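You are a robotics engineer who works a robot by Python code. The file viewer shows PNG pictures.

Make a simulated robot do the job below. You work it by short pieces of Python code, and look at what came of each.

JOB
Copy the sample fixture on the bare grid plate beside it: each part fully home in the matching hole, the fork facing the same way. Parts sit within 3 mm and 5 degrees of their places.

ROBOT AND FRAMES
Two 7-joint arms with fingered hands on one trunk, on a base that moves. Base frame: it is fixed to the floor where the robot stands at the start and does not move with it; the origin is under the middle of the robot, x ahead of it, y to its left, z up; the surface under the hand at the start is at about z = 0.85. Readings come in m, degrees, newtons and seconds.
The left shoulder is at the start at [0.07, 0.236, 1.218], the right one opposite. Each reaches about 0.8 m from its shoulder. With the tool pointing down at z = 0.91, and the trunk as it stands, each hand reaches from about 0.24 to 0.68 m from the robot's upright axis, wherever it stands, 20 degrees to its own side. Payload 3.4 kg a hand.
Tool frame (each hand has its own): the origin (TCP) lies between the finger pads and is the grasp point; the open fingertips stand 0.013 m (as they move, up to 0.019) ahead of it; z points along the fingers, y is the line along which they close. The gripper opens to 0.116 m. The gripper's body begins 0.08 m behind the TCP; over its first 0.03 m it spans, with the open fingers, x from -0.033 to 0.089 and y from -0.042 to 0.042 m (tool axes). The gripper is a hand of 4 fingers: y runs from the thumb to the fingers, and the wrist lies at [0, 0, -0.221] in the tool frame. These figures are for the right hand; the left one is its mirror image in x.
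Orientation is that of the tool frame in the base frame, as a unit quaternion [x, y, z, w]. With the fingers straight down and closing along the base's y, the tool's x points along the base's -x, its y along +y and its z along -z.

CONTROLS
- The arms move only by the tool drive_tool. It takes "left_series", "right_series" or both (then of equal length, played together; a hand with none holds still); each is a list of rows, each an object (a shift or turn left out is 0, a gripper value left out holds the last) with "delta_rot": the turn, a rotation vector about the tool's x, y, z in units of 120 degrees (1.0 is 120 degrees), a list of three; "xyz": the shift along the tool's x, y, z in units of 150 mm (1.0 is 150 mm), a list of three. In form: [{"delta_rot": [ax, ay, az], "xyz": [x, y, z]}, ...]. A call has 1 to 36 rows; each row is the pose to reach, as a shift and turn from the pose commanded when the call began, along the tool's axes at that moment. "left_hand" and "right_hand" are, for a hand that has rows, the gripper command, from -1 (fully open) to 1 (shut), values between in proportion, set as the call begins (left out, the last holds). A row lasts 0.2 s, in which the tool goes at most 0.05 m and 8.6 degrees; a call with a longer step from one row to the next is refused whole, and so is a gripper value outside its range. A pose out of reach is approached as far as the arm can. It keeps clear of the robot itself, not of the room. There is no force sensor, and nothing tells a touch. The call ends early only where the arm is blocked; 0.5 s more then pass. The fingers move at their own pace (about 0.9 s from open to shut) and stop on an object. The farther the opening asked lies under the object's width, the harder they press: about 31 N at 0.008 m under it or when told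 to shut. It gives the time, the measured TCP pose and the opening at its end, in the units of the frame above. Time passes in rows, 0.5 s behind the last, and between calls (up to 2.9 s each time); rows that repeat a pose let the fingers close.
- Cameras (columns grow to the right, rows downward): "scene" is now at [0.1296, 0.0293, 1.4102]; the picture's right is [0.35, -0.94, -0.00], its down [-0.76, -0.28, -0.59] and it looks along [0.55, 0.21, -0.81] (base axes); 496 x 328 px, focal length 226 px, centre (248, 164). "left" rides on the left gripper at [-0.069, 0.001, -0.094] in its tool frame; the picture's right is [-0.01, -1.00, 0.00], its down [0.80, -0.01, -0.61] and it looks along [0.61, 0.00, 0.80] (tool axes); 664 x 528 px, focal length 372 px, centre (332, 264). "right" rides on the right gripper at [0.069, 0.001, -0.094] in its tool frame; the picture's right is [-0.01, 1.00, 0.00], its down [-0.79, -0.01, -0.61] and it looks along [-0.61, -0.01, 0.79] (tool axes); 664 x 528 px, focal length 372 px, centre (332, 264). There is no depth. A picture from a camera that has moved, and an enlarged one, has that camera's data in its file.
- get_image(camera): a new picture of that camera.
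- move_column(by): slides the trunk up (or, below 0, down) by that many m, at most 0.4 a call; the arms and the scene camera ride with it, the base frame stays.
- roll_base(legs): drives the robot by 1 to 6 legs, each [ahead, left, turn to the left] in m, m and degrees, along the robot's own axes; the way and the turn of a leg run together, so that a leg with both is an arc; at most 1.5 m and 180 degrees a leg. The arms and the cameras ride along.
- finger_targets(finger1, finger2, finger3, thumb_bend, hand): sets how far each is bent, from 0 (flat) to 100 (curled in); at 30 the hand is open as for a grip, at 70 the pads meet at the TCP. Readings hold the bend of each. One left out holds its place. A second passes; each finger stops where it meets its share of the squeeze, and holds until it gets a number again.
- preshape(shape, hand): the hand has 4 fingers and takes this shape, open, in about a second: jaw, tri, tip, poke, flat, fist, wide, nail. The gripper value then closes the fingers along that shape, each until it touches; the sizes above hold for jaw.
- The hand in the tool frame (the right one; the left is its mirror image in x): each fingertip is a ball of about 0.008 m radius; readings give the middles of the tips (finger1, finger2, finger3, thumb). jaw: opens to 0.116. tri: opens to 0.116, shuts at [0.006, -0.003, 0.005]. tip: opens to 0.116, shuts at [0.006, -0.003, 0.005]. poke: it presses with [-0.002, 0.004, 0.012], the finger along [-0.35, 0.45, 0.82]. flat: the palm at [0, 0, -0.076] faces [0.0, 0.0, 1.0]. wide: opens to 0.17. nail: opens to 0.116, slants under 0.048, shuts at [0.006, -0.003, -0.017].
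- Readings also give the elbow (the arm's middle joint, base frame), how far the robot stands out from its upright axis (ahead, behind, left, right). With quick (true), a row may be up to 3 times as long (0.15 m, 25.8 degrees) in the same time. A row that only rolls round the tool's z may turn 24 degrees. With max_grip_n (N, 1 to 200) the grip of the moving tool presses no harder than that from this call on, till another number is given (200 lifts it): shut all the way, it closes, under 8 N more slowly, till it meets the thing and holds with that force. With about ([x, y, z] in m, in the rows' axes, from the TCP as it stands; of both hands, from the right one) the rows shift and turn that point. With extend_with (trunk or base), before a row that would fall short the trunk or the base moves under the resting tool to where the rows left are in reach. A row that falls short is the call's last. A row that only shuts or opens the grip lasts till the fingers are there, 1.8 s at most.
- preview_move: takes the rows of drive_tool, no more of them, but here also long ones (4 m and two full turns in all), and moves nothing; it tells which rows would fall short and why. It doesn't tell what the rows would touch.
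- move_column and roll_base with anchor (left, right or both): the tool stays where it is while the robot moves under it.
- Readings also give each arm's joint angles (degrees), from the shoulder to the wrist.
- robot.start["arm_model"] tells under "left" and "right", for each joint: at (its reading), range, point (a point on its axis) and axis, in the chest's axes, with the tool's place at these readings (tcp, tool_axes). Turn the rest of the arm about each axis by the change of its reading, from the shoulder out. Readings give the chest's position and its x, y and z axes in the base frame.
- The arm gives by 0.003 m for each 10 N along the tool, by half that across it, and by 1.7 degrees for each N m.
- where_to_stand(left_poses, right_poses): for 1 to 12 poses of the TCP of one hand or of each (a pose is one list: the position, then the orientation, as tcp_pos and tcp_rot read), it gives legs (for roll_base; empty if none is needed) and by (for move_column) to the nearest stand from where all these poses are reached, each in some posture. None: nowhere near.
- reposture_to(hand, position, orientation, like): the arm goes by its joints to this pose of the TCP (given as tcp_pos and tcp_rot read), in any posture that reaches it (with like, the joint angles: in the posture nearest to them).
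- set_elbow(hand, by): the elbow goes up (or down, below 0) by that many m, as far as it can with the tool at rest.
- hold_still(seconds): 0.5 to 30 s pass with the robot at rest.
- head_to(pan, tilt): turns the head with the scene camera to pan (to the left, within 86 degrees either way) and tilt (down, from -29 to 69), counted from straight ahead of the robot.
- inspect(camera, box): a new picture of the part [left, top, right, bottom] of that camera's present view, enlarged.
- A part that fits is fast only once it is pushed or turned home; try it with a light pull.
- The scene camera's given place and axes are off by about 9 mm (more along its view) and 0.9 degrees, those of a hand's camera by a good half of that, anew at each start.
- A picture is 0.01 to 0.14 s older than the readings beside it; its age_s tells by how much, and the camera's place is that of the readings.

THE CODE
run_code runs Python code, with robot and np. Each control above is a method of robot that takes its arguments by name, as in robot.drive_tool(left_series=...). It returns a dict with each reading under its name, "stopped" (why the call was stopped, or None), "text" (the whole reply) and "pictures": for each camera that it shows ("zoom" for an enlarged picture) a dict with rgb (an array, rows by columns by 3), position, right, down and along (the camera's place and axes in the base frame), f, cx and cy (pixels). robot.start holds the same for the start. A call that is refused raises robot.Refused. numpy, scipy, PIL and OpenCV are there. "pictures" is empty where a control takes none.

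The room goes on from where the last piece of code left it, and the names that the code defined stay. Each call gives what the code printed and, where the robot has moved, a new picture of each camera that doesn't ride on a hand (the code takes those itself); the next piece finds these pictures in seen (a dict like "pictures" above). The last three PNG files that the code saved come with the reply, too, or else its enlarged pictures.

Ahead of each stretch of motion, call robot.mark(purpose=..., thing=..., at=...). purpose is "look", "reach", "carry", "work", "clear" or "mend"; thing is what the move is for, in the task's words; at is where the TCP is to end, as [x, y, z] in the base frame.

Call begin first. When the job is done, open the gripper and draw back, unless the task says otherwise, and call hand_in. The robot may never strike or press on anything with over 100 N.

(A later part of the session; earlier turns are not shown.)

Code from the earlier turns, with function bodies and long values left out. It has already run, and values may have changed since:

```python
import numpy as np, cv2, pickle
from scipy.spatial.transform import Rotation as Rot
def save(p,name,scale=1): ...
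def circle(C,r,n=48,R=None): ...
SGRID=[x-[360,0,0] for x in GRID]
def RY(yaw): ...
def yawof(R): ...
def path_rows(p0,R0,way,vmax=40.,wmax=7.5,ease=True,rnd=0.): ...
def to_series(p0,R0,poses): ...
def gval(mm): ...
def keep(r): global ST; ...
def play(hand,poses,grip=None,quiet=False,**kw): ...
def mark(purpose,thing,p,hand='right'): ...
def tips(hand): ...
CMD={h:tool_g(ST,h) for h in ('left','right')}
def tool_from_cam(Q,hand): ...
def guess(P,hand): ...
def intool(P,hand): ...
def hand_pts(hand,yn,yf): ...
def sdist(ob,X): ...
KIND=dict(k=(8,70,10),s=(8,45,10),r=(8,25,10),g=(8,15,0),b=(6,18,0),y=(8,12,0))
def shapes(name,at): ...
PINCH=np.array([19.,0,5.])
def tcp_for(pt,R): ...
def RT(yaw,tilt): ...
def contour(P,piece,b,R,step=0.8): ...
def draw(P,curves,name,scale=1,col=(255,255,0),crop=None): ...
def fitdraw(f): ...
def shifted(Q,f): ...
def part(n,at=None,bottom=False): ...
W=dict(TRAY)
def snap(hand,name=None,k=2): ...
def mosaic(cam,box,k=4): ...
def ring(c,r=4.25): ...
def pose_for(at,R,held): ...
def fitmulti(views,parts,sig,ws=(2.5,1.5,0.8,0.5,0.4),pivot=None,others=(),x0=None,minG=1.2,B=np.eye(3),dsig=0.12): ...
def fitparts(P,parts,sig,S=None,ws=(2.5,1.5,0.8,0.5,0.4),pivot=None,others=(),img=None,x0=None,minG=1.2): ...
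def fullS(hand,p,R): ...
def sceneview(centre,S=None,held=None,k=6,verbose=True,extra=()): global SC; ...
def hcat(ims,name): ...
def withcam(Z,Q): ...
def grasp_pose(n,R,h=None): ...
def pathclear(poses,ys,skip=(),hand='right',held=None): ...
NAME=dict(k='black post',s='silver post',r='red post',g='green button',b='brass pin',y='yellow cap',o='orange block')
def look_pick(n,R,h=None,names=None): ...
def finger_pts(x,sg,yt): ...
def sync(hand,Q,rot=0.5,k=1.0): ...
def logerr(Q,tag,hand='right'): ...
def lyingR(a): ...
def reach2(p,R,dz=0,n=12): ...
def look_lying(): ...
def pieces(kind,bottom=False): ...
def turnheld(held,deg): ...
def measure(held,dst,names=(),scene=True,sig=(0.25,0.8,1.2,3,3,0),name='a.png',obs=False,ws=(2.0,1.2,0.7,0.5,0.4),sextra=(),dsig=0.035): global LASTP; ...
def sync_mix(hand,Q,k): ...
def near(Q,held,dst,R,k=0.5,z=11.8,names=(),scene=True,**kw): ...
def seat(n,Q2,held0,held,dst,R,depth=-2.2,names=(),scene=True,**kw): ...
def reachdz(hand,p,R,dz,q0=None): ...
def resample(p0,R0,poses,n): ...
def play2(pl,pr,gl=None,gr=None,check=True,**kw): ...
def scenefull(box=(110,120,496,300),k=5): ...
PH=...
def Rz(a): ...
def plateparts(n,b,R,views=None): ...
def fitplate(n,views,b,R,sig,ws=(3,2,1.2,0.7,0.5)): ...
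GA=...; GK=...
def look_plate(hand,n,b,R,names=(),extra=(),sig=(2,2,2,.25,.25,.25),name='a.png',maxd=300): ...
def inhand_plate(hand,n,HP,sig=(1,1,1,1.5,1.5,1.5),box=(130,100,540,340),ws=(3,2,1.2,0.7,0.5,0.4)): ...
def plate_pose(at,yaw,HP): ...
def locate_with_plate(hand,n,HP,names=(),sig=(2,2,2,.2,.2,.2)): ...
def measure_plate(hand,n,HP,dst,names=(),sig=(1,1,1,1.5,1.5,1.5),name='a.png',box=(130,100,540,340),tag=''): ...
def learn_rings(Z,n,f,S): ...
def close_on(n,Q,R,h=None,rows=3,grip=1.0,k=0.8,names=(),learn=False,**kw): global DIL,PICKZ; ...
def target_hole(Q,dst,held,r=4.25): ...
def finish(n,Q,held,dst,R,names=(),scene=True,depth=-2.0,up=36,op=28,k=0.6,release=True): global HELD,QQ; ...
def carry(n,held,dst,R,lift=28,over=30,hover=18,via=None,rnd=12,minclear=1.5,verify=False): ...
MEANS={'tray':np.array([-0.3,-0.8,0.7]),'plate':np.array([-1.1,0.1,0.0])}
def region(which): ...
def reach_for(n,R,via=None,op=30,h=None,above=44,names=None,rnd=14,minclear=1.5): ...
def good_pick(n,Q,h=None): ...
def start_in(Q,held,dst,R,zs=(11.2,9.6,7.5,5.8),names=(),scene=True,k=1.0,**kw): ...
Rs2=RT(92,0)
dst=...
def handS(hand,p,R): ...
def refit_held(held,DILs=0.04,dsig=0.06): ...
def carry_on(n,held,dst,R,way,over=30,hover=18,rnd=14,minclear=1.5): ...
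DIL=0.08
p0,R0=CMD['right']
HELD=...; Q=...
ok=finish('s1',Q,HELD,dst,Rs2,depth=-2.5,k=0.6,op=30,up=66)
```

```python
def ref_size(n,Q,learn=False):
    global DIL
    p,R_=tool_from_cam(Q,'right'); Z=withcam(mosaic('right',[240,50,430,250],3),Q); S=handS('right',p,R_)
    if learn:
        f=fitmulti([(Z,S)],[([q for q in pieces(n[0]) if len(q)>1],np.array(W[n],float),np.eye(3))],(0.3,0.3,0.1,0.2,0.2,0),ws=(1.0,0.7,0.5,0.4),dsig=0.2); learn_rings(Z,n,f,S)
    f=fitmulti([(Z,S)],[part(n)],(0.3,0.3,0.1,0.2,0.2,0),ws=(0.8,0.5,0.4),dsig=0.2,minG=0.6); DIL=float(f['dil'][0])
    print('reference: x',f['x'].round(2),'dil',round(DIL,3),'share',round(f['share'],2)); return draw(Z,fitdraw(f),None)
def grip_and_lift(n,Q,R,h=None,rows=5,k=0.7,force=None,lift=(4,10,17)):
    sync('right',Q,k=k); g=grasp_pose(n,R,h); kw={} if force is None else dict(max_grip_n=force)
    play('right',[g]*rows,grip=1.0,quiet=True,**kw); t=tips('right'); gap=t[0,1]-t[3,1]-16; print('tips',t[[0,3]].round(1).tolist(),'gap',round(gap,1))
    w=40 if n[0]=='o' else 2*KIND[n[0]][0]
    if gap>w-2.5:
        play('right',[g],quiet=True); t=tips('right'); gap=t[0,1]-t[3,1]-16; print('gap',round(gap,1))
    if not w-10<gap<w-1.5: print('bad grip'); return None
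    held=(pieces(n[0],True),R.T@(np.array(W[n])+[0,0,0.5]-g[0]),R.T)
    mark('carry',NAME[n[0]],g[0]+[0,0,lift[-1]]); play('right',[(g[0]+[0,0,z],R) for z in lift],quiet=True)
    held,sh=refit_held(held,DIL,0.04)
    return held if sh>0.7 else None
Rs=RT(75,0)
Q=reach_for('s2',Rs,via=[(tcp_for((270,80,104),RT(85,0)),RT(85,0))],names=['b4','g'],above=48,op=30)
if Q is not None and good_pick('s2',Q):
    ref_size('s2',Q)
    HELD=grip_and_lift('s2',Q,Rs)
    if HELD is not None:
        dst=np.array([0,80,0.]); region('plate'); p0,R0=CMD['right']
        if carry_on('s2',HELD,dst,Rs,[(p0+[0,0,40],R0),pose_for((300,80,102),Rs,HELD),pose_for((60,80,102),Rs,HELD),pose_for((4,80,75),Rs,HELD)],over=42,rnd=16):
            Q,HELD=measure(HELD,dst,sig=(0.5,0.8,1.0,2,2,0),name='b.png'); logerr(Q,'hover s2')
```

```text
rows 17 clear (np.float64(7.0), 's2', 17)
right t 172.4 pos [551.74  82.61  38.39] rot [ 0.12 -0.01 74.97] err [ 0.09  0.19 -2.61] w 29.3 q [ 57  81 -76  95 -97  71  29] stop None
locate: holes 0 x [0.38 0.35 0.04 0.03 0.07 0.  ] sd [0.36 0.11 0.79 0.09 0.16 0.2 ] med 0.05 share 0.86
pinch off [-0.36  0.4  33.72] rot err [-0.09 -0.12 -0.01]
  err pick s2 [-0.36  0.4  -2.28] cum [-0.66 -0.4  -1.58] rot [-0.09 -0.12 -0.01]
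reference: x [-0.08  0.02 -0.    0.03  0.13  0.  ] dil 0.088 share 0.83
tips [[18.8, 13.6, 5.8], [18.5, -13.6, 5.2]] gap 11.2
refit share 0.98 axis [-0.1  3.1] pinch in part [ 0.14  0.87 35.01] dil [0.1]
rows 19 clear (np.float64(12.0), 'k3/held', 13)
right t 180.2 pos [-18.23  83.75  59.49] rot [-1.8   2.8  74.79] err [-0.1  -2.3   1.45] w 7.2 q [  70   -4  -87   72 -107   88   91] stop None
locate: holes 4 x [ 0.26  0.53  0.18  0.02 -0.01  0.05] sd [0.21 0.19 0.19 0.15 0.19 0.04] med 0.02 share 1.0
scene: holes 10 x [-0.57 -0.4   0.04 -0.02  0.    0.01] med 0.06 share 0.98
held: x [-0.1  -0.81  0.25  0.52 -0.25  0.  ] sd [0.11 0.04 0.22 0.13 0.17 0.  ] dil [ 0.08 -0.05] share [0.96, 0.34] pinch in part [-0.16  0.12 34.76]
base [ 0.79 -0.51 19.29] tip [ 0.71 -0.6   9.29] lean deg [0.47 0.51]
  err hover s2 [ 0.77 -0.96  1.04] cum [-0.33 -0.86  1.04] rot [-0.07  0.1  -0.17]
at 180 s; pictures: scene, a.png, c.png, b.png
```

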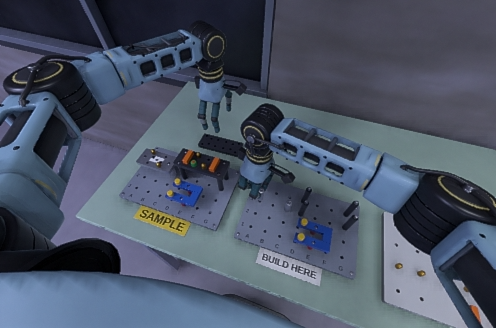

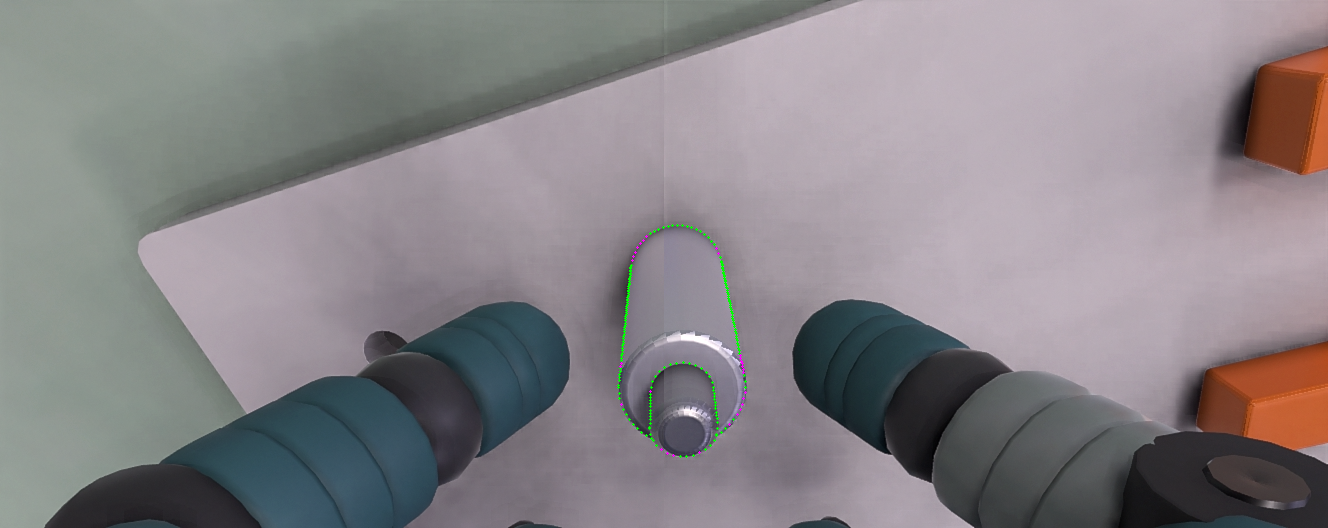

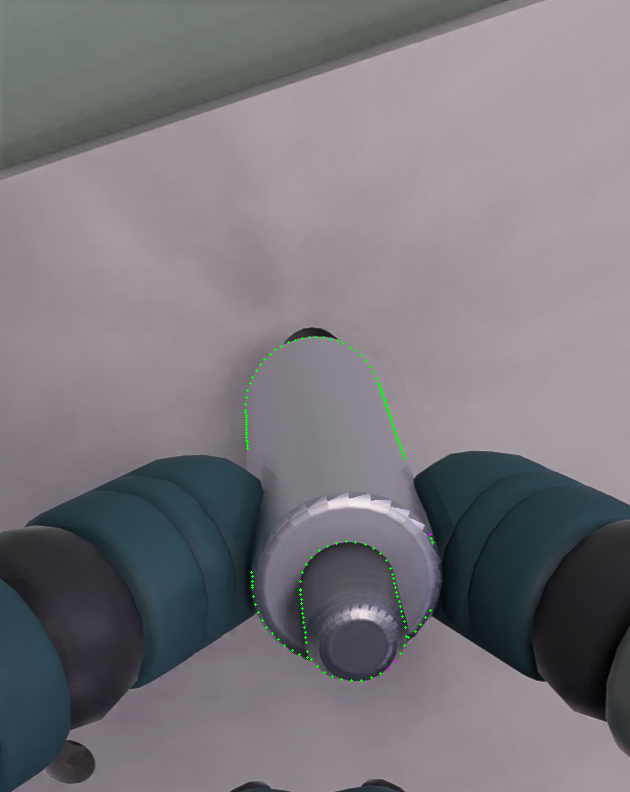

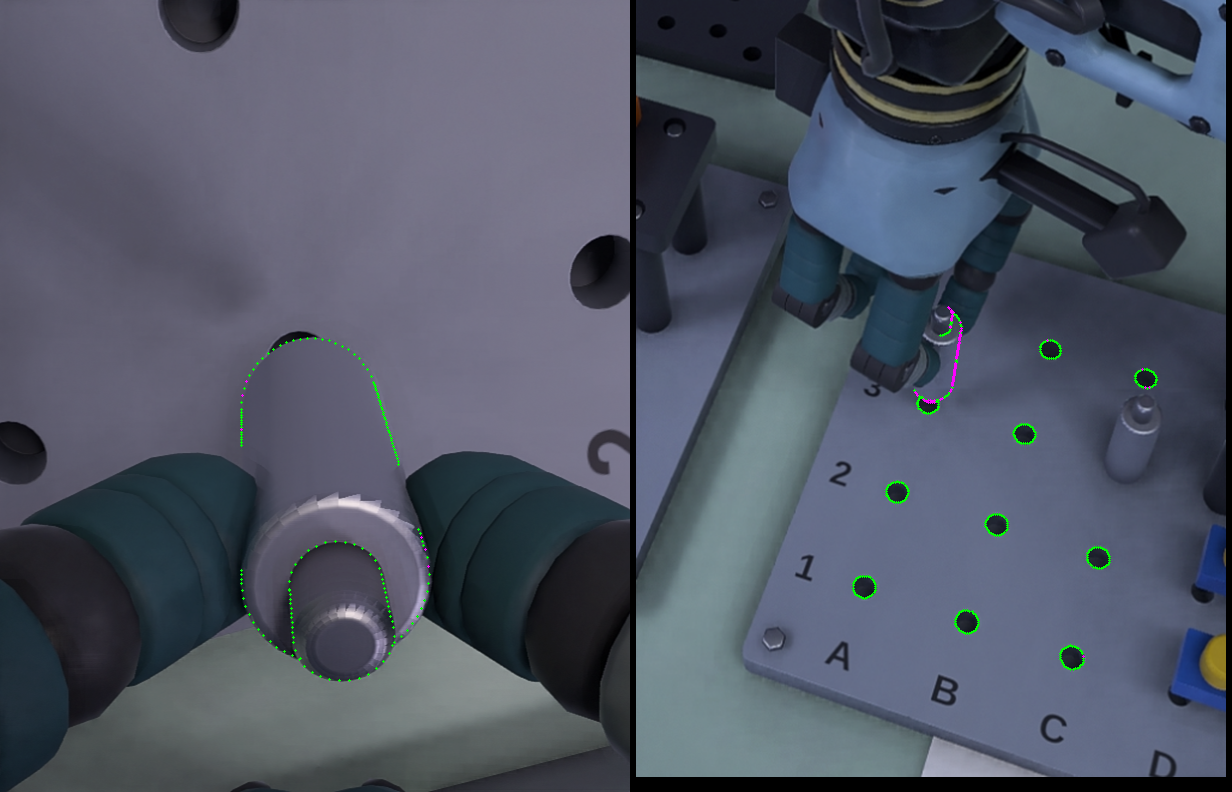

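```python
ok=finish('s2',Q,HELD,dst,Rs,depth=-2.5,k=0.6,op=30,up=66)
print(ok)
```

```text
locate: holes 4 x [ 0.44 -1.3   0.45  0.03 -0.01  0.06] sd [0.19 0.18 0.19 0.15 0.2  0.04] med 0.02 share 0.99
scene: holes 9 x [-0.57 -0.38 -0.01 -0.02 -0.    0.01] med 0.06 share 0.99
held: x [-0.26  0.05  0.47  0.41 -0.11  0.  ] sd [0.1  0.03 0.21 0.1  0.16 0.  ] dil [ 0.08 -0.01] share [0.92, 0.42] pinch in part [-0.4   0.24 34.28]
base [-0.24  0.23 12.3 ] tip [-0.32  0.18  2.3 ] lean deg [0.45 0.3 ]
  err near [-0.21  0.53  0.03] cum [-0.84  0.06  0.65] rot [ 0.07  0.24 -0.18]
locate: holes 4 x [-0.6  -0.64  2.11  0.04 -0.02  0.09] sd [0.17 0.17 0.19 0.15 0.2  0.05] med 0.02 share 1.0
scene: holes 8 x [-0.52 -0.43  0.17 -0.01  0.01  0.01] med 0.06 share 0.99
held: x [-0.17 -0.03  0.3   0.04 -0.25  0.  ] sd [0.1  0.03 0.21 0.09 0.16 0.  ] dil [0.07 0.01] share [0.93, 0.5] pinch in part [-0.57  0.26 33.98]
base [ 0.24 -0.11  6.29] tip [ 0.21 -0.14 -3.71] lean deg [0.18 0.16]
  err in [0.17 0.   0.2 ] cum [-0.64 -0.02  0.84] rot [-0.18 -0.07  0.32]
IN True
locate: holes 4 x [-0.17 -0.44  0.74 -0.01 -0.   -0.07] sd [0.15 0.15 0.19 0.15 0.2  0.05] med 0.02 share 1.0
scene: holes 8 x [-0.71  0.15 -0.12 -0.02  0.01  0.  ] med 0.05 share 0.99
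held: x [ 0.15 -0.    0.28 -0.08 -0.44  0.  ] sd [0.1  0.03 0.2  0.09 0.18 0.  ] dil [ 0.08 -0.01] share [0.91, 0.41] pinch in part [-0.43  0.21 33.7 ]
base [-0.39 -0.2  -0.28] tip [ -0.48  -0.19 -10.28] lean deg [ 0.53 -0.03]
  err seat [-0.   -0.24  1.64] cum [-0.82 -0.27  2.29] rot [-0.18 -0.12  0.36]
SEATED True
right t 184.6 pos [-19.31  83.99 103.19] rot [-1.68  1.67 75.37] err [-0.48 -1.35  0.5 ] w 31.6 q [  74   -5  -85   75 -105   92   93] stop None
locate: holes 4 x [ 0.18 -0.58  1.07  0.02 -0.02  0.03] sd [0.34 0.3  0.17 0.15 0.19 0.04] med 0.02 share 1.0
scene: holes 10 x [-0.45 -0.36 -0.12 -0.03 -0.01  0.  ] med 0.06 share 0.99
placed s2 x [ 0.05 -0.12 -0.12  0.08  0.15  0.  ] sd [0.09 0.06 0.2  0.1  0.14 0.  ] share [0.74, 0.79]
  err up [-0.59 -0.78 -0.35] cum [-1.41 -0.8   0.3 ] rot [-0.11 -0.08  0.3 ]
True
at 185 s; pictures: scene, a.png, b.png
```

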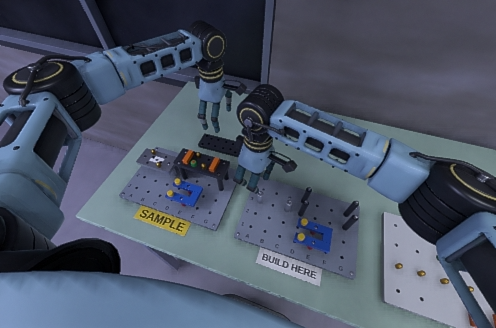

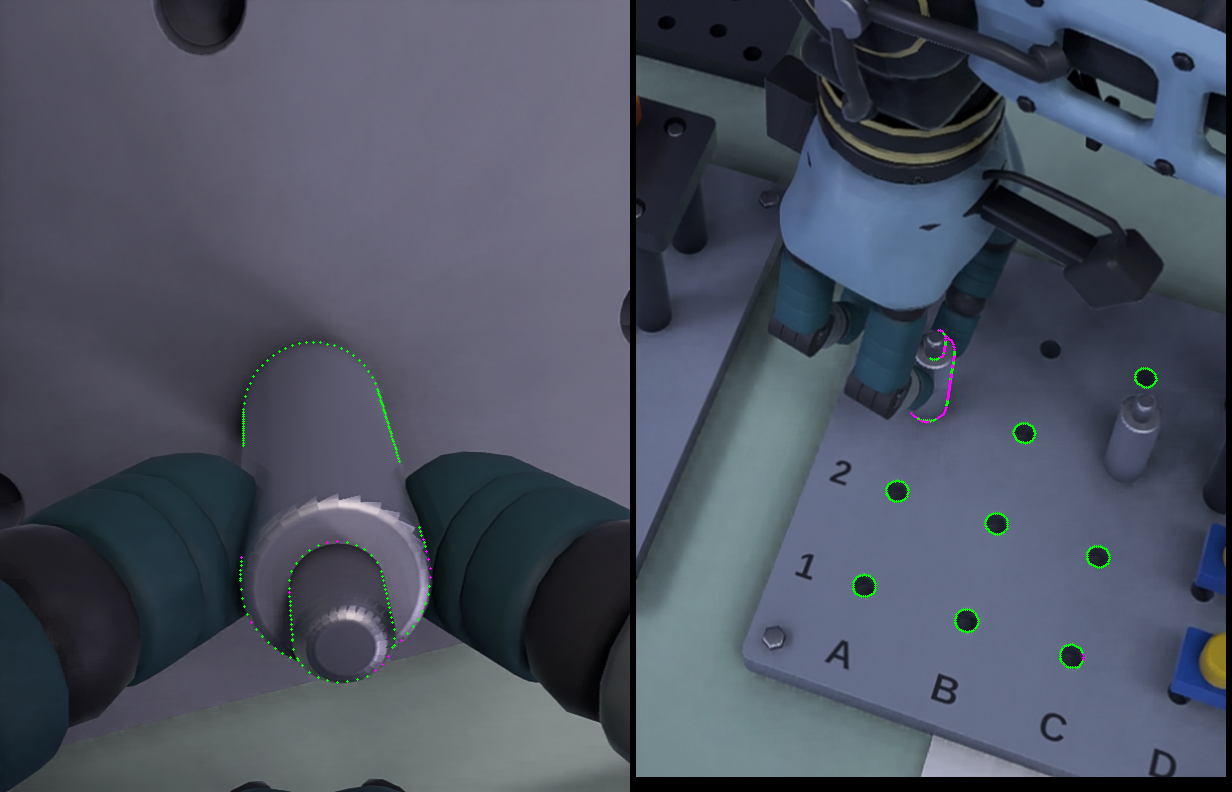

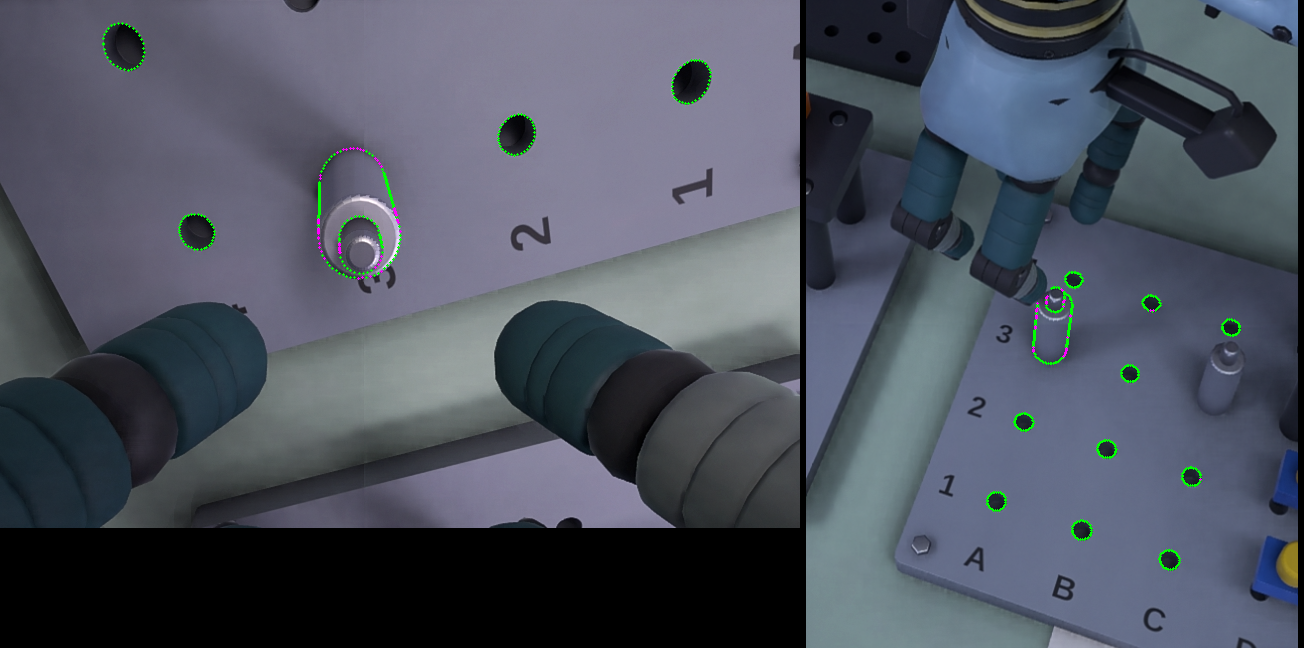

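```python
Z=mosaic('scene',[115,130,245,240],6); save(Z,'a.png')
Z=mosaic('scene',[230,90,496,328],4); save(Z,'b.png')
print(ST.get('head'), [k for k in ST.keys()])
print(MEANS, GK, GA)
```

```text
None ['stopped', 'text', 'time', 'left_tcp_pos', 'left_tcp_rot', 'left_width', 'left_shape', 'left_bend', 'left_fingertips', 'left_joint angles', 'left_elbow', 'right_tcp_pos', 'right_tcp_rot', 'right_width', 'right_shape', 'right_bend', 'right_fingertips', 'right_joint angles', 'right_elbow', "right joints allow a turn about the tool's z of", 'trunk travel left (down, up)', 'robot x, y, heading', 'stands out', 'chest position', 'chest axes', 'head pan, tilt']
{'tray': array([-0.3, -0.8,  0.7]), 'plate': array([-1.1,  0.1,  0. ])} [477.4394 251.2199 -14.    ] -19.217091312833777
at 185 s; pictures: a.png, b.png
```

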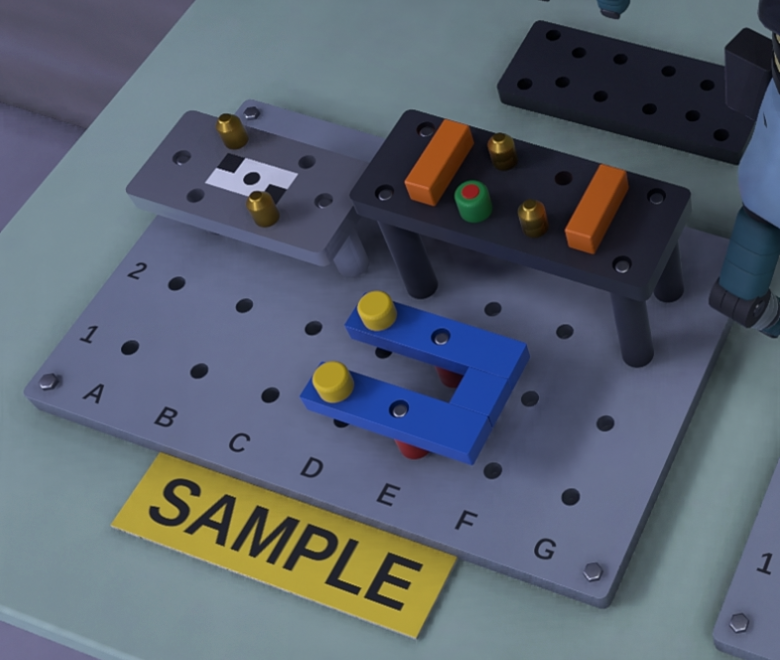

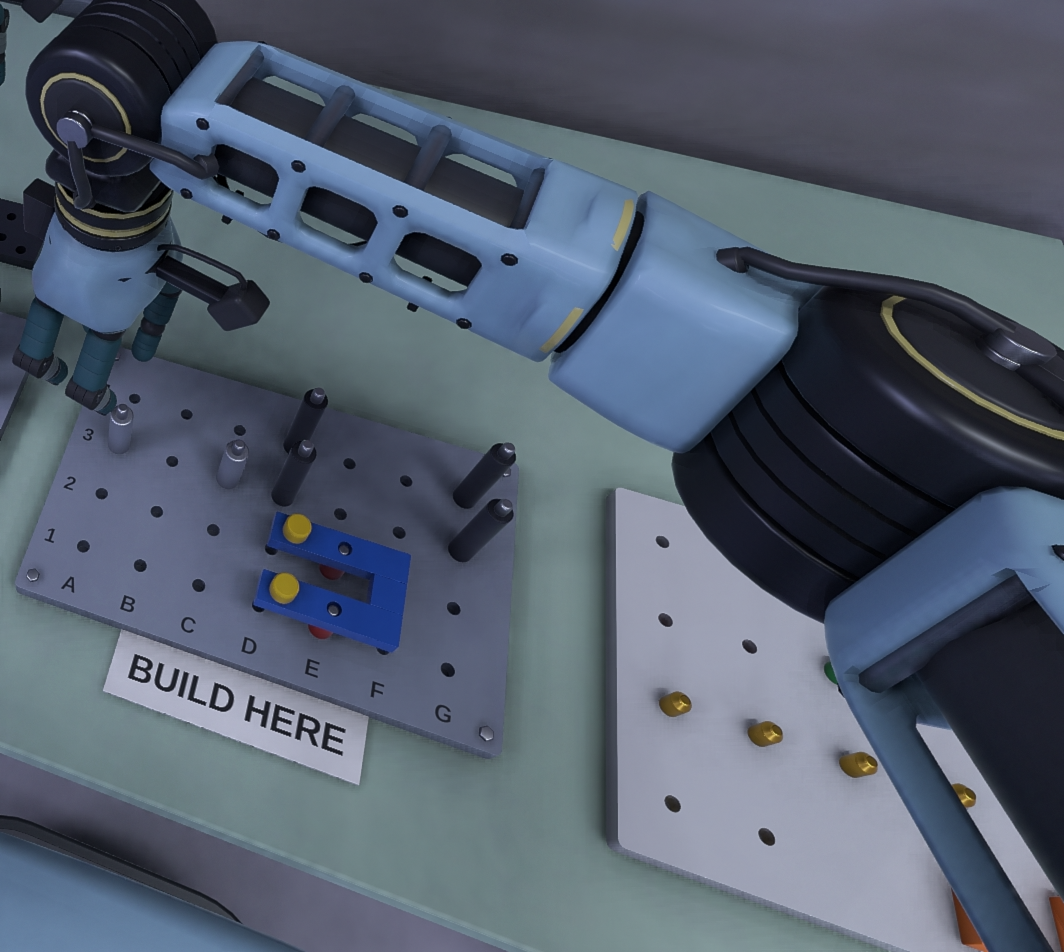

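```python
print(tips('right').round(1), ST['right_shape'], ST['right_bend'], ST['left_shape'], tips('left').round(1))
region('tray')
RG=RY(90+GA)
p0,R0=CMD['right']
way=[(np.array([60,130,125.]),RY(73)),(np.array([300,215,125.]),RG),(GK+[0,0,80],RG),(GK+[0,0,62],RG)]
poses=path_rows(p0,R0,way,rnd=30)
print(len(poses),pathclear(poses,[(47,47)]))
print(np.array([p for p,R in poses]).round(0))
print(robot.preview_move(right_series=to_series(p0,R0,poses))['text'])
```

```text
[[ 19.2  23.5   5. ]
 [-19.3  23.8   4.5]
 [-19.2 -22.5   4.7]
 [ 19.  -22.5   4.1]] tri [59.0, 60.0, 60.0, 59.0] jaw [[-19.4  47.3   5. ]
 [ 19.3  46.    4.9]
 [ 19.7 -46.6   5.4]
 [-19.1 -46.8   5.3]]
15 (np.float64(32.0), 'k4', 6)
[[  1.  96. 108.]
 [ 34. 115. 118.]
 [ 69. 132. 124.]
 [105. 146. 125.]
 [142. 159. 125.]
 [179. 172. 125.]
 [216. 185. 125.]
 [253. 198. 125.]
 [290. 211. 124.]
 [327. 221. 116.]
 [364. 228. 104.]
 [400. 235.  92.]
 [436. 243.  80.]
 [470. 250.  62.]
 [477. 251.  48.]]
every row is in reach
right fingertips at the last pose, as now bent (base frame): [[0.679, -0.032, 0.907], [0.684, 0.006, 0.908], [0.729, 0.0, 0.908], [0.726, -0.037, 0.908]]
at 185 s; pictures: scene
```

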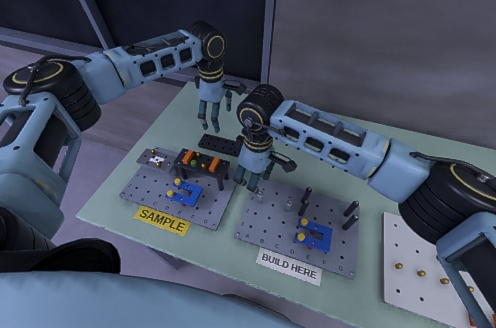

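```python
mark('reach','gray plate',GK+[0,0,13.2])
play('right',poses,grip=gval(78))
P=snap('right','a.png',2)
Qg=guess(P,'right')
draw(Qg,[(np.concatenate([circle(GK+Rz(GA)@[x,y,12],r) for (x,y),r in PH['gray']]),(0,255,0))],'a.png',0.7)
```

```text
right t 188.8 pos [475.38 252.14  48.99] rot [ 0.  0. 71.] err [-2.06  0.92  0.99] w 76.0 q [  72   41  -78   50 -100   80   26] stop None
at 189 s; pictures: scene, a.png
```

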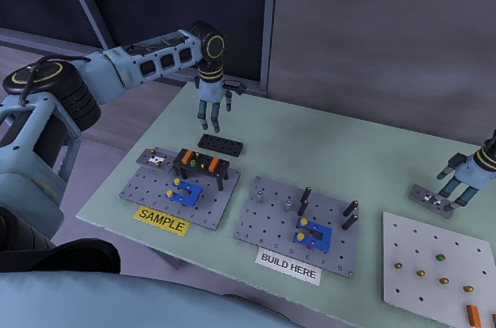

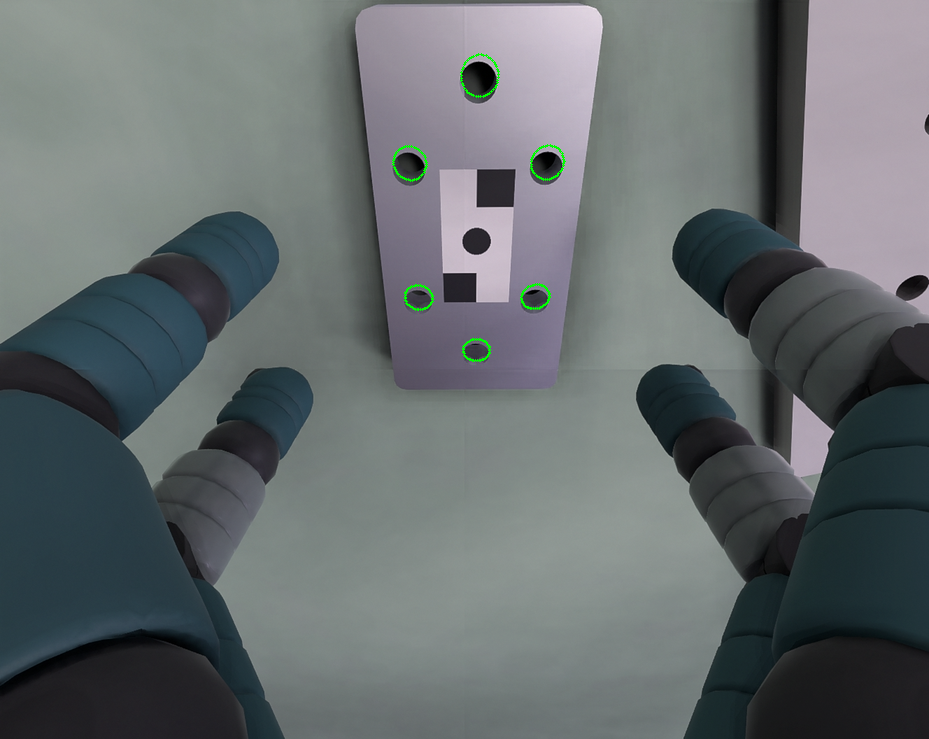

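```python
Q=look_plate('right','gray',GK,Rz(GA),sig=(3,3,2,.25,.25,1.0))
p,R=tool_from_cam(Q,'right'); print(p.round(2),yawof(R), (Rz(-GA)@(p-GK)).round(2))
```

```text
locate: holes 0 x [-1.02  0.73  0.52  0.    0.02  0.06] sd [0.14 0.18 0.18 0.2  0.18 0.06] med 0.03 share 0.95
  err over gray [-0.49  1.81  0.3 ] cum [-0.79  1.01  1.  ] rot [-0.02  0.26  0.21]
[476.95 252.96  48.38] [ 0.1428  0.2326 70.9976] [-1.03  1.48 62.38]
at 189 s; pictures: a.png
```

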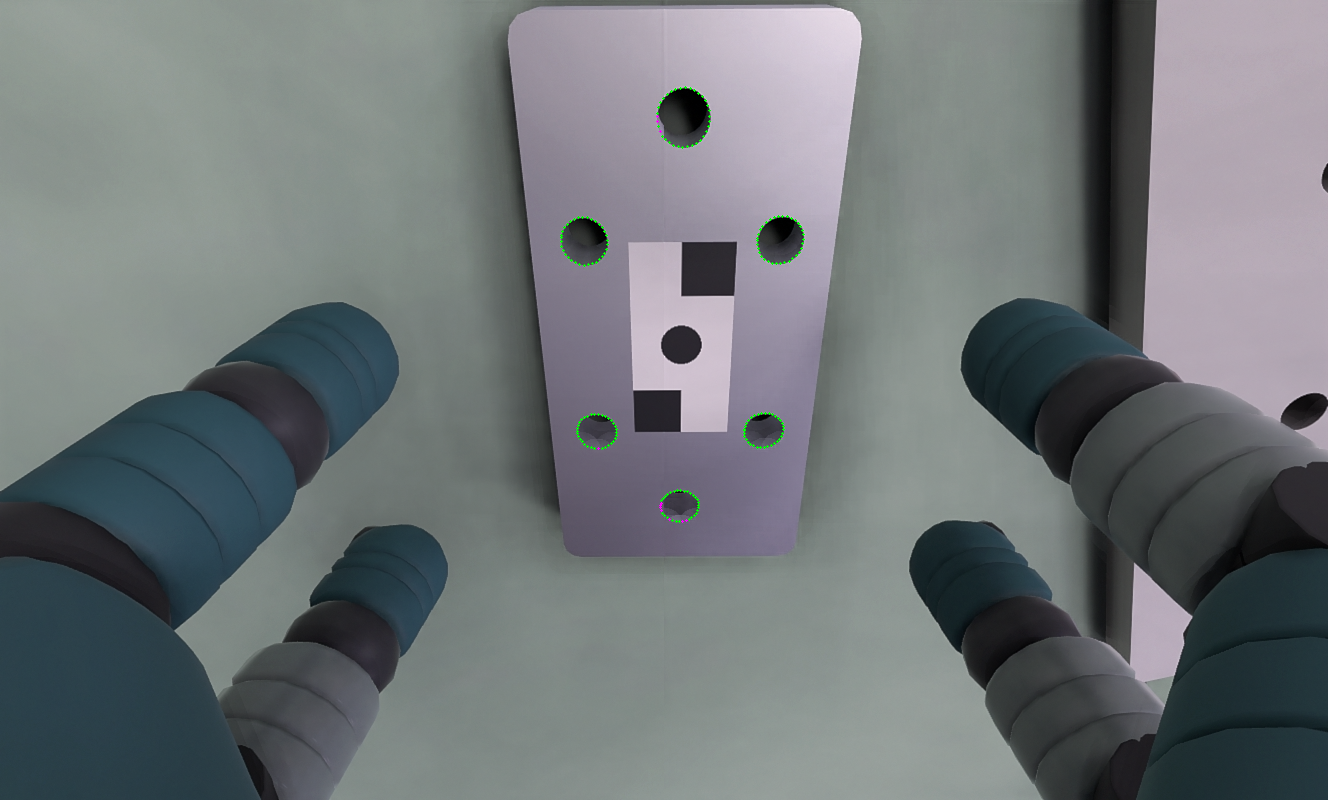

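```python
sync('right',Q,k=0.8)
play('right',[(GK+[0,0,z],RG) for z in (50,33,21,15.5)])
Q=look_plate('right','gray',GK,Rz(GA),sig=(2,2,2,.25,.25,1.0))
p,R=tool_from_cam(Q,'right'); print(p.round(2),yawof(R), (Rz(-GA)@(p-GK)).round(2)); print(tips('right').round(1))
```

```text
right t 190.1 pos [476.63 250.43   1.69] rot [-0.04 -0.36 70.43] err [-0.81 -0.79  0.19] w 76.0 q [  68   38  -79   43 -100   75   24] stop None
locate: holes 0 x [-1.35 -0.93  0.7   0.01 -0.06  0.05] sd [0.07 0.04 0.13 0.17 0.15 0.06] med 0.02 share 0.99
  err over gray [-0.31 -0.04 -0.42] cum [-1.    0.61  0.53] rot [ 0.03 -0.19 -0.3 ]
[477.15 251.28   1.03] [-0.0955 -0.1828 70.4794] [-0.3  -0.04 15.03]
[[ 19.4  47.6   4.6]
 [-18.7  47.6   5.2]
 [-19.  -46.8   5.3]
 [ 19.6 -47.3   3.8]]
at 190 s; pictures: scene, a.png
```

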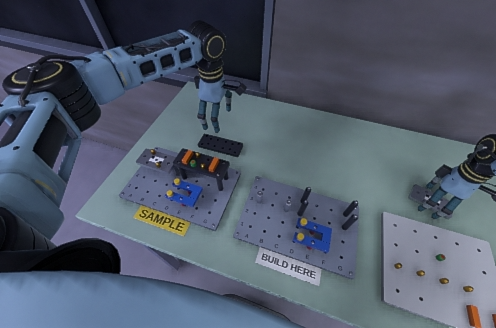

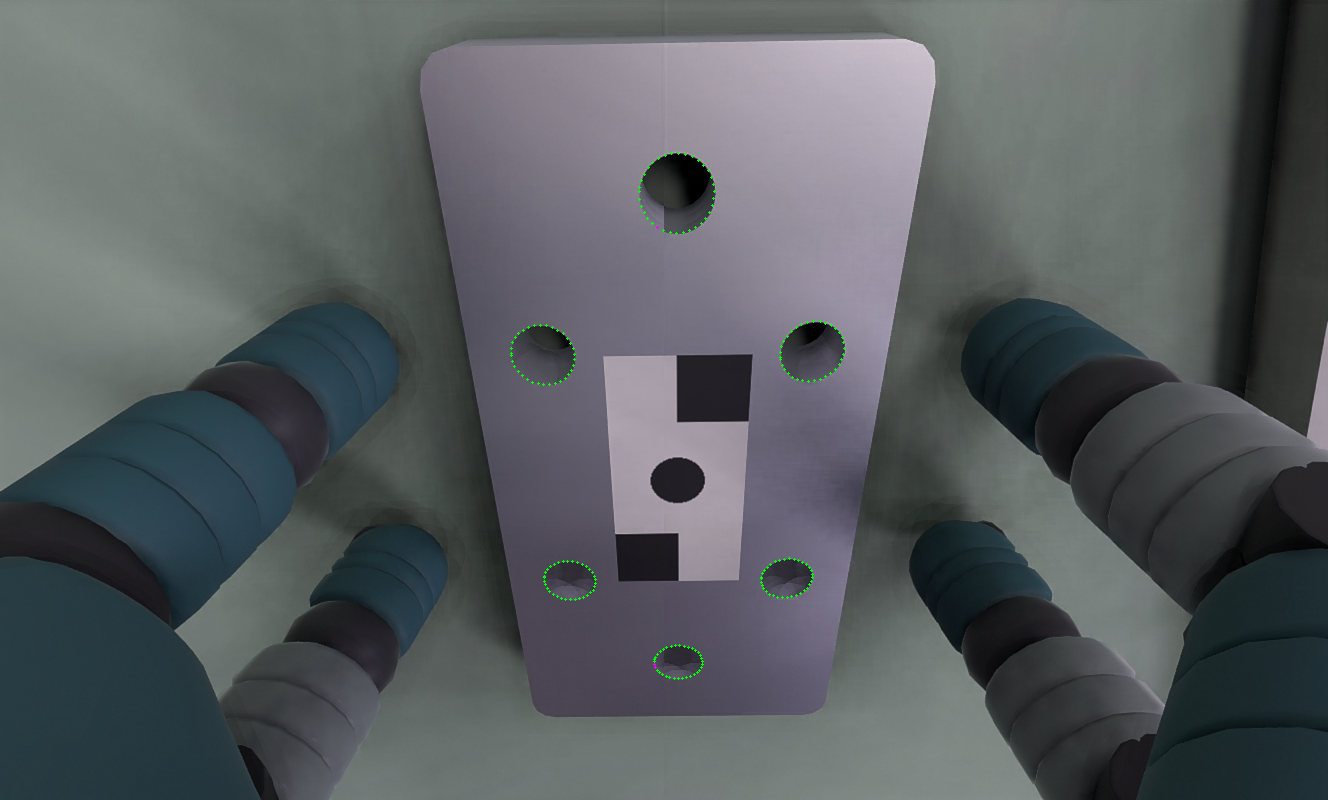

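```python
sync('right',Q,k=0.7)
g=(GK+[0,0,13.2],RG)
play('right',[g]*4,grip=1.0,max_grip_n=20)
print(tips('right').round(1))
p,R=g; HP=(R.T@(GK-p),R.T@Rz(GA))
HP,im=inhand_plate('right','gray',HP,box=(200,40,480,360))
hcat([im],'a.png'); print(np.degrees(Rot.from_matrix(RG@HP[1]@Rz(-GA)).as_rotvec()).round(2))
```

```text
right t 191.5 pos [476.97 250.56   0.39] rot [-0.04 -0.36 70.43] err [-0.47 -0.66  1.19] w 53.1 q [  68   37  -79   42 -100   75   24] stop None
[[ 18.7  35.7   5.1]
 [-19.2  35.7   5.4]
 [-18.9 -34.1   5. ]
 [ 18.2 -33.9   4.5]]
in hand [ 0.1   0.94 13.14] x [ 0.1   0.94 -0.06 -0.04 -0.08  0.18] sd [0.1  0.04 0.15 0.23 0.18 0.07] dil [0.03] share 0.97
[-0.01  0.09 -0.18]
at 192 s; pictures: scene, a.png
```

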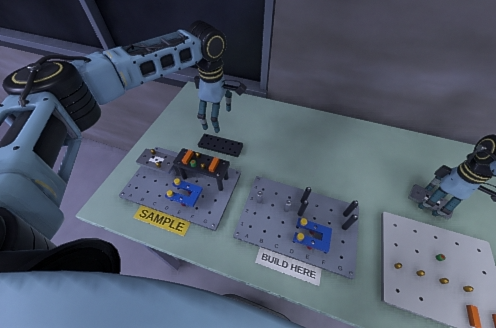

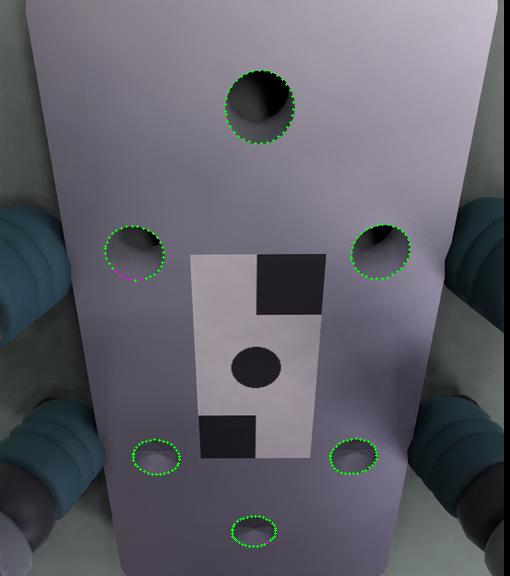

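```python
dst=np.array([40.18,79.8,45.])
mark('carry','gray plate',plate_pose(dst,0,HP)[0])
play('right',[(g[0]+[0,0,z],RG) for z in (0,4,12)],quiet=True)
print(tips('right').round(1))
HP,im=inhand_plate('right','gray',HP,box=(200,40,480,360))
print(np.degrees(Rot.from_matrix(RG@HP[1]@Rz(-GA)).as_rotvec()).round(2))
if abs(HP[0][2]-13.2)<2:
    region('plate')
    way=[plate_pose(GK+[-15,-2,55],GA+1,HP),plate_pose([260,215,96],-8,HP),plate_pose([75,150,96],0,HP),plate_pose(dst+[0,0,42],0,HP),plate_pose(dst+[0,0,20],0,HP)]
    poses=path_rows(*CMD['right'],way,rnd=25)+[plate_pose(dst+[0,0,16],0,HP)]
    def plateclear(poses,HP,L,Wd,hand='right'):
        X0=np.array([[x,y,z] for x in np.linspace(-L,L,23) for y in np.linspace(-Wd,Wd,13) for z in (0,12)]); best=(1e9,); P=[CMD[hand]]+list(poses)
        for i in range(1,len(P)):
            for t in (.25,.5,.75,1):
                p=P[i-1][0]*(1-t)+P[i][0]*t; R=P[i][1]; X=(X0@HP[1].T+HP[0])@R.T+p
                for n,at in W.items():
                    for ob in shapes(n,at):
                        d=sdist(ob,X).min()
                        if d<best[0]: best=(round(d,1),n,i)
        return best
    print(len(poses),pathclear(poses,[(36,36)]),plateclear(poses[:-3],HP,55,28))
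    print(np.array([p for p,R in poses]).round(0))
    t=robot.preview_move(right_series=to_series(*CMD['right'],poses))['text']; print(t[:60])
    if 'every row is in reach' in t and plateclear(poses[:-3],HP,55,28)[0]>10:
        play('right',poses)
        Q,HP=measure_plate('right','gray',HP,dst,box=(200,40,480,360),tag='gray hover')
```

```text
[[ 18.4  34.2   4.9]
 [-19.1  33.2   4.1]
 [-19.5 -32.    3.8]
 [ 17.7 -30.7   4.1]]
in hand [ 0.1   1.44 12.87] x [ 0.01  0.53 -0.27  0.28 -0.06  0.08] sd [0.1  0.04 0.15 0.23 0.17 0.07] dil [0.03] share 0.99
[ 0.27  0.06 -0.25]
16 (np.float64(15.7), 'k4', 12) (np.float64(12.0), 'k4', 13)
[[470. 251.  32.]
 [444. 247.  59.]
 [407. 241.  69.]
 [370. 235.  79.]
 [333. 229.  89.]
 [297. 223.  99.]
 [260. 215. 107.]
 [223. 203. 109.]
 [187. 191. 109.]
 [150. 178. 109.]
 [114. 165. 109.]
 [ 79. 149. 108.]
 [ 58. 117. 104.]
 [ 42.  86.  92.]
 [ 40.  81.  78.]
 [ 40.  81.  74.]]
every row is in reach
right fingertips at the last pose, as 
right t 197.1 pos [39.69 80.23 74.19] rot [-0.51  0.06 90.23] err [-0.35 -1.07  0.33] w 49.7 q [  71    8  -87   89 -109   90   79] stop None
in hand [-0.01  1.37 12.93] x [-0.12 -0.07  0.07  0.08  0.06  0.05] sd [0.1  0.04 0.17 0.25 0.18 0.07] dil [0.03] share 0.98
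locate: holes 1 x [-0.03 -0.36  0.87 -0.02 -0.01 -0.  ] sd [0.43 0.91 1.66 0.2  0.2  0.2 ] med 0.02 share 1.0
plate off [ 0.01  0.12 16.02] rot [-0.02 -0.13  0.05]
  err gray hover [0.1  0.09 0.11] cum [-1.    0.19  0.11] rot [-0.1  -0.07  0.1 ]
  post holes (bottom) off [[0.01, 0.08, 15.93], [0.01, 0.16, 16.11]]
at 197 s; pictures: scene, a.png
```

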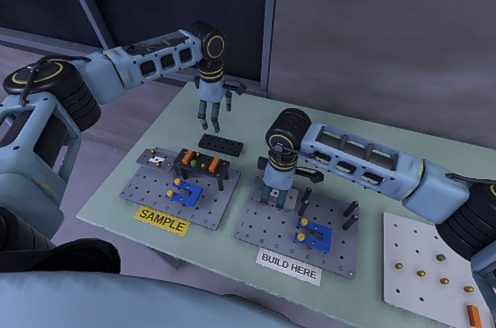

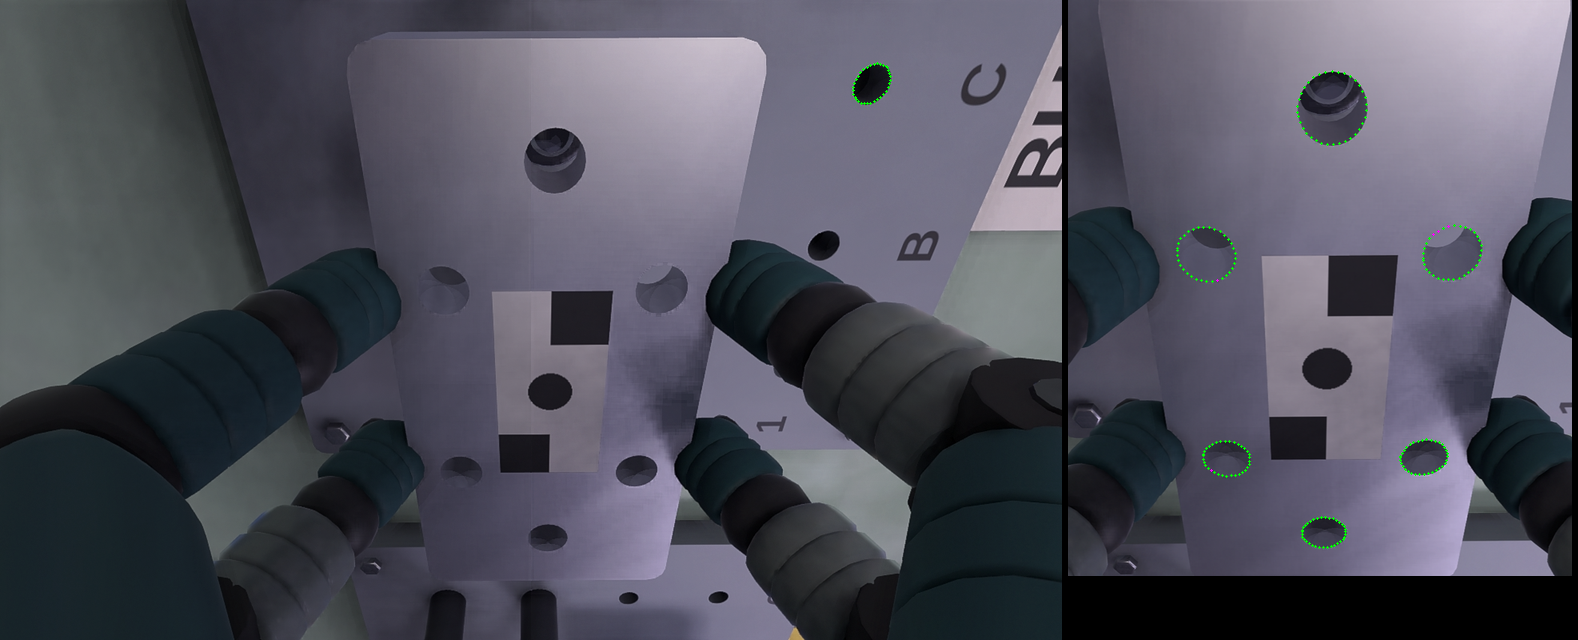

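```python
print(SGRID[:3],len(SGRID), SGRID[-4:])
X,nn=contour(Q,[(4.25,0)],np.array([80,0,0.]),np.eye(3)); print(X.shape,nn.shape,X[:2],nn[:2])
def locate_by(P,hand,parts,sig=(2,2,2,.2,.2,.2),ws=(3,2,1.2,0.7,0.5),others=()):
    Qg=guess(P,hand); p,R=tool_from_cam(Qg,hand)
    f=fitparts(Qg,parts,sig,handS(hand,p,R),ws=ws,pivot=Qg['position'],others=others)
    Q=shifted(Qg,f); f['pts']=(f['pts']-f['t'])@f['R']
    print('locate_by: x',f['x'].round(2),'sd',f['sd'].round(2),'share',round(f['share'],2),'n',len(f['pts'])); return Q,f
P=mosaic('right',[0,0,664,400],2)
Q2,f=locate_by(P,'right',[ring((80,0,0)),ring((40,0,0))])
p,R=tool_from_cam(Q2,'right'); print((p+R@HP[0]-dst).round(2), np.degrees(Rot.from_matrix(R@HP[1]).as_rotvec()).round(2))
Z=withcam(mosaic('right',[300,50,400,150],6),Q2)
a=draw(Z,[(circle([80.31,79.75,55],2.95),(0,255,0)),(circle([80.31,79.75,54],3.9),(255,255,0)),(circle(p+R@(HP[0]+HP[1]@[40,0,0]),4.4),(255,0,255))],None)
b=draw(Q2,fitdraw(f)+[(np.concatenate([circle(h) if False else circle(h,4.25) for h in SGRID[-4:]]),(255,255,0))],None,0.75)
hcat([a,b],'a.png')
N,fs=sceneview(dst+[0,0,16],fullS('right',p,R))
def boxpts(L,Wd,H,rc=5,n=6):
    o=[]
    for sx,sy,a0 in((1,1,0),(-1,1,90),(-1,-1,180),(1,-1,270)):
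        for a in np.radians(a0+np.linspace(0,90,n)): o.append([sx*(L-rc)+rc*np.cos(a),sy*(Wd-rc)+rc*np.sin(a)])
    o=np.array(o); return np.concatenate([np.c_[o,np.zeros(len(o))],np.c_[o,np.full(len(o),H)]])
def dense(o,st=1.5):
    r=[]
    for a,b in zip(o,np.roll(o,-1,0)):
        k=max(1,int(np.linalg.norm(b-a)/st)); r+=[a+(b-a)*t for t in np.arange(k)/k]
    return np.array(r)
B0=boxpts(55,28,12); Xb=np.concatenate([dense(B0[:24]),dense(B0[24:])]); Xb=(Xb@HP[1].T+HP[0])@R.T+p
draw(N,fitdraw(fs)+[(Xb,(255,255,0))],'b.png',1.5)
```

```text
[array([-360.,    0.,    0.]), array([-360.,   40.,    0.]), array([-360.,   80.,    0.])] 28 [array([-120.,    0.,    0.]), array([-120.,   40.,    0.]), array([-120.,   80.,    0.]), array([-120.,  120.,    0.])]
(34, 3) (34, 2) [[ 3.4814 -2.4377  0.    ]
 [ 2.9621 -3.0447  0.    ]] [[ 0.7738 -0.6334]
 [ 0.9008 -0.4342]]
locate_by: x [ 0.05 -0.06  1.36 -0.02  0.01  0.01] sd [0.6  0.62 0.64 0.19 0.18 0.14] share 1.0 n 56
[-0.06 -0.13 15.52] [-0.01 -0.15  0.04]
scene: holes 6 x [-0.82 -0.52  0.02  0.    0.    0.01] med 0.05 share 1.0
at 197 s; pictures: a.png, b.png
```

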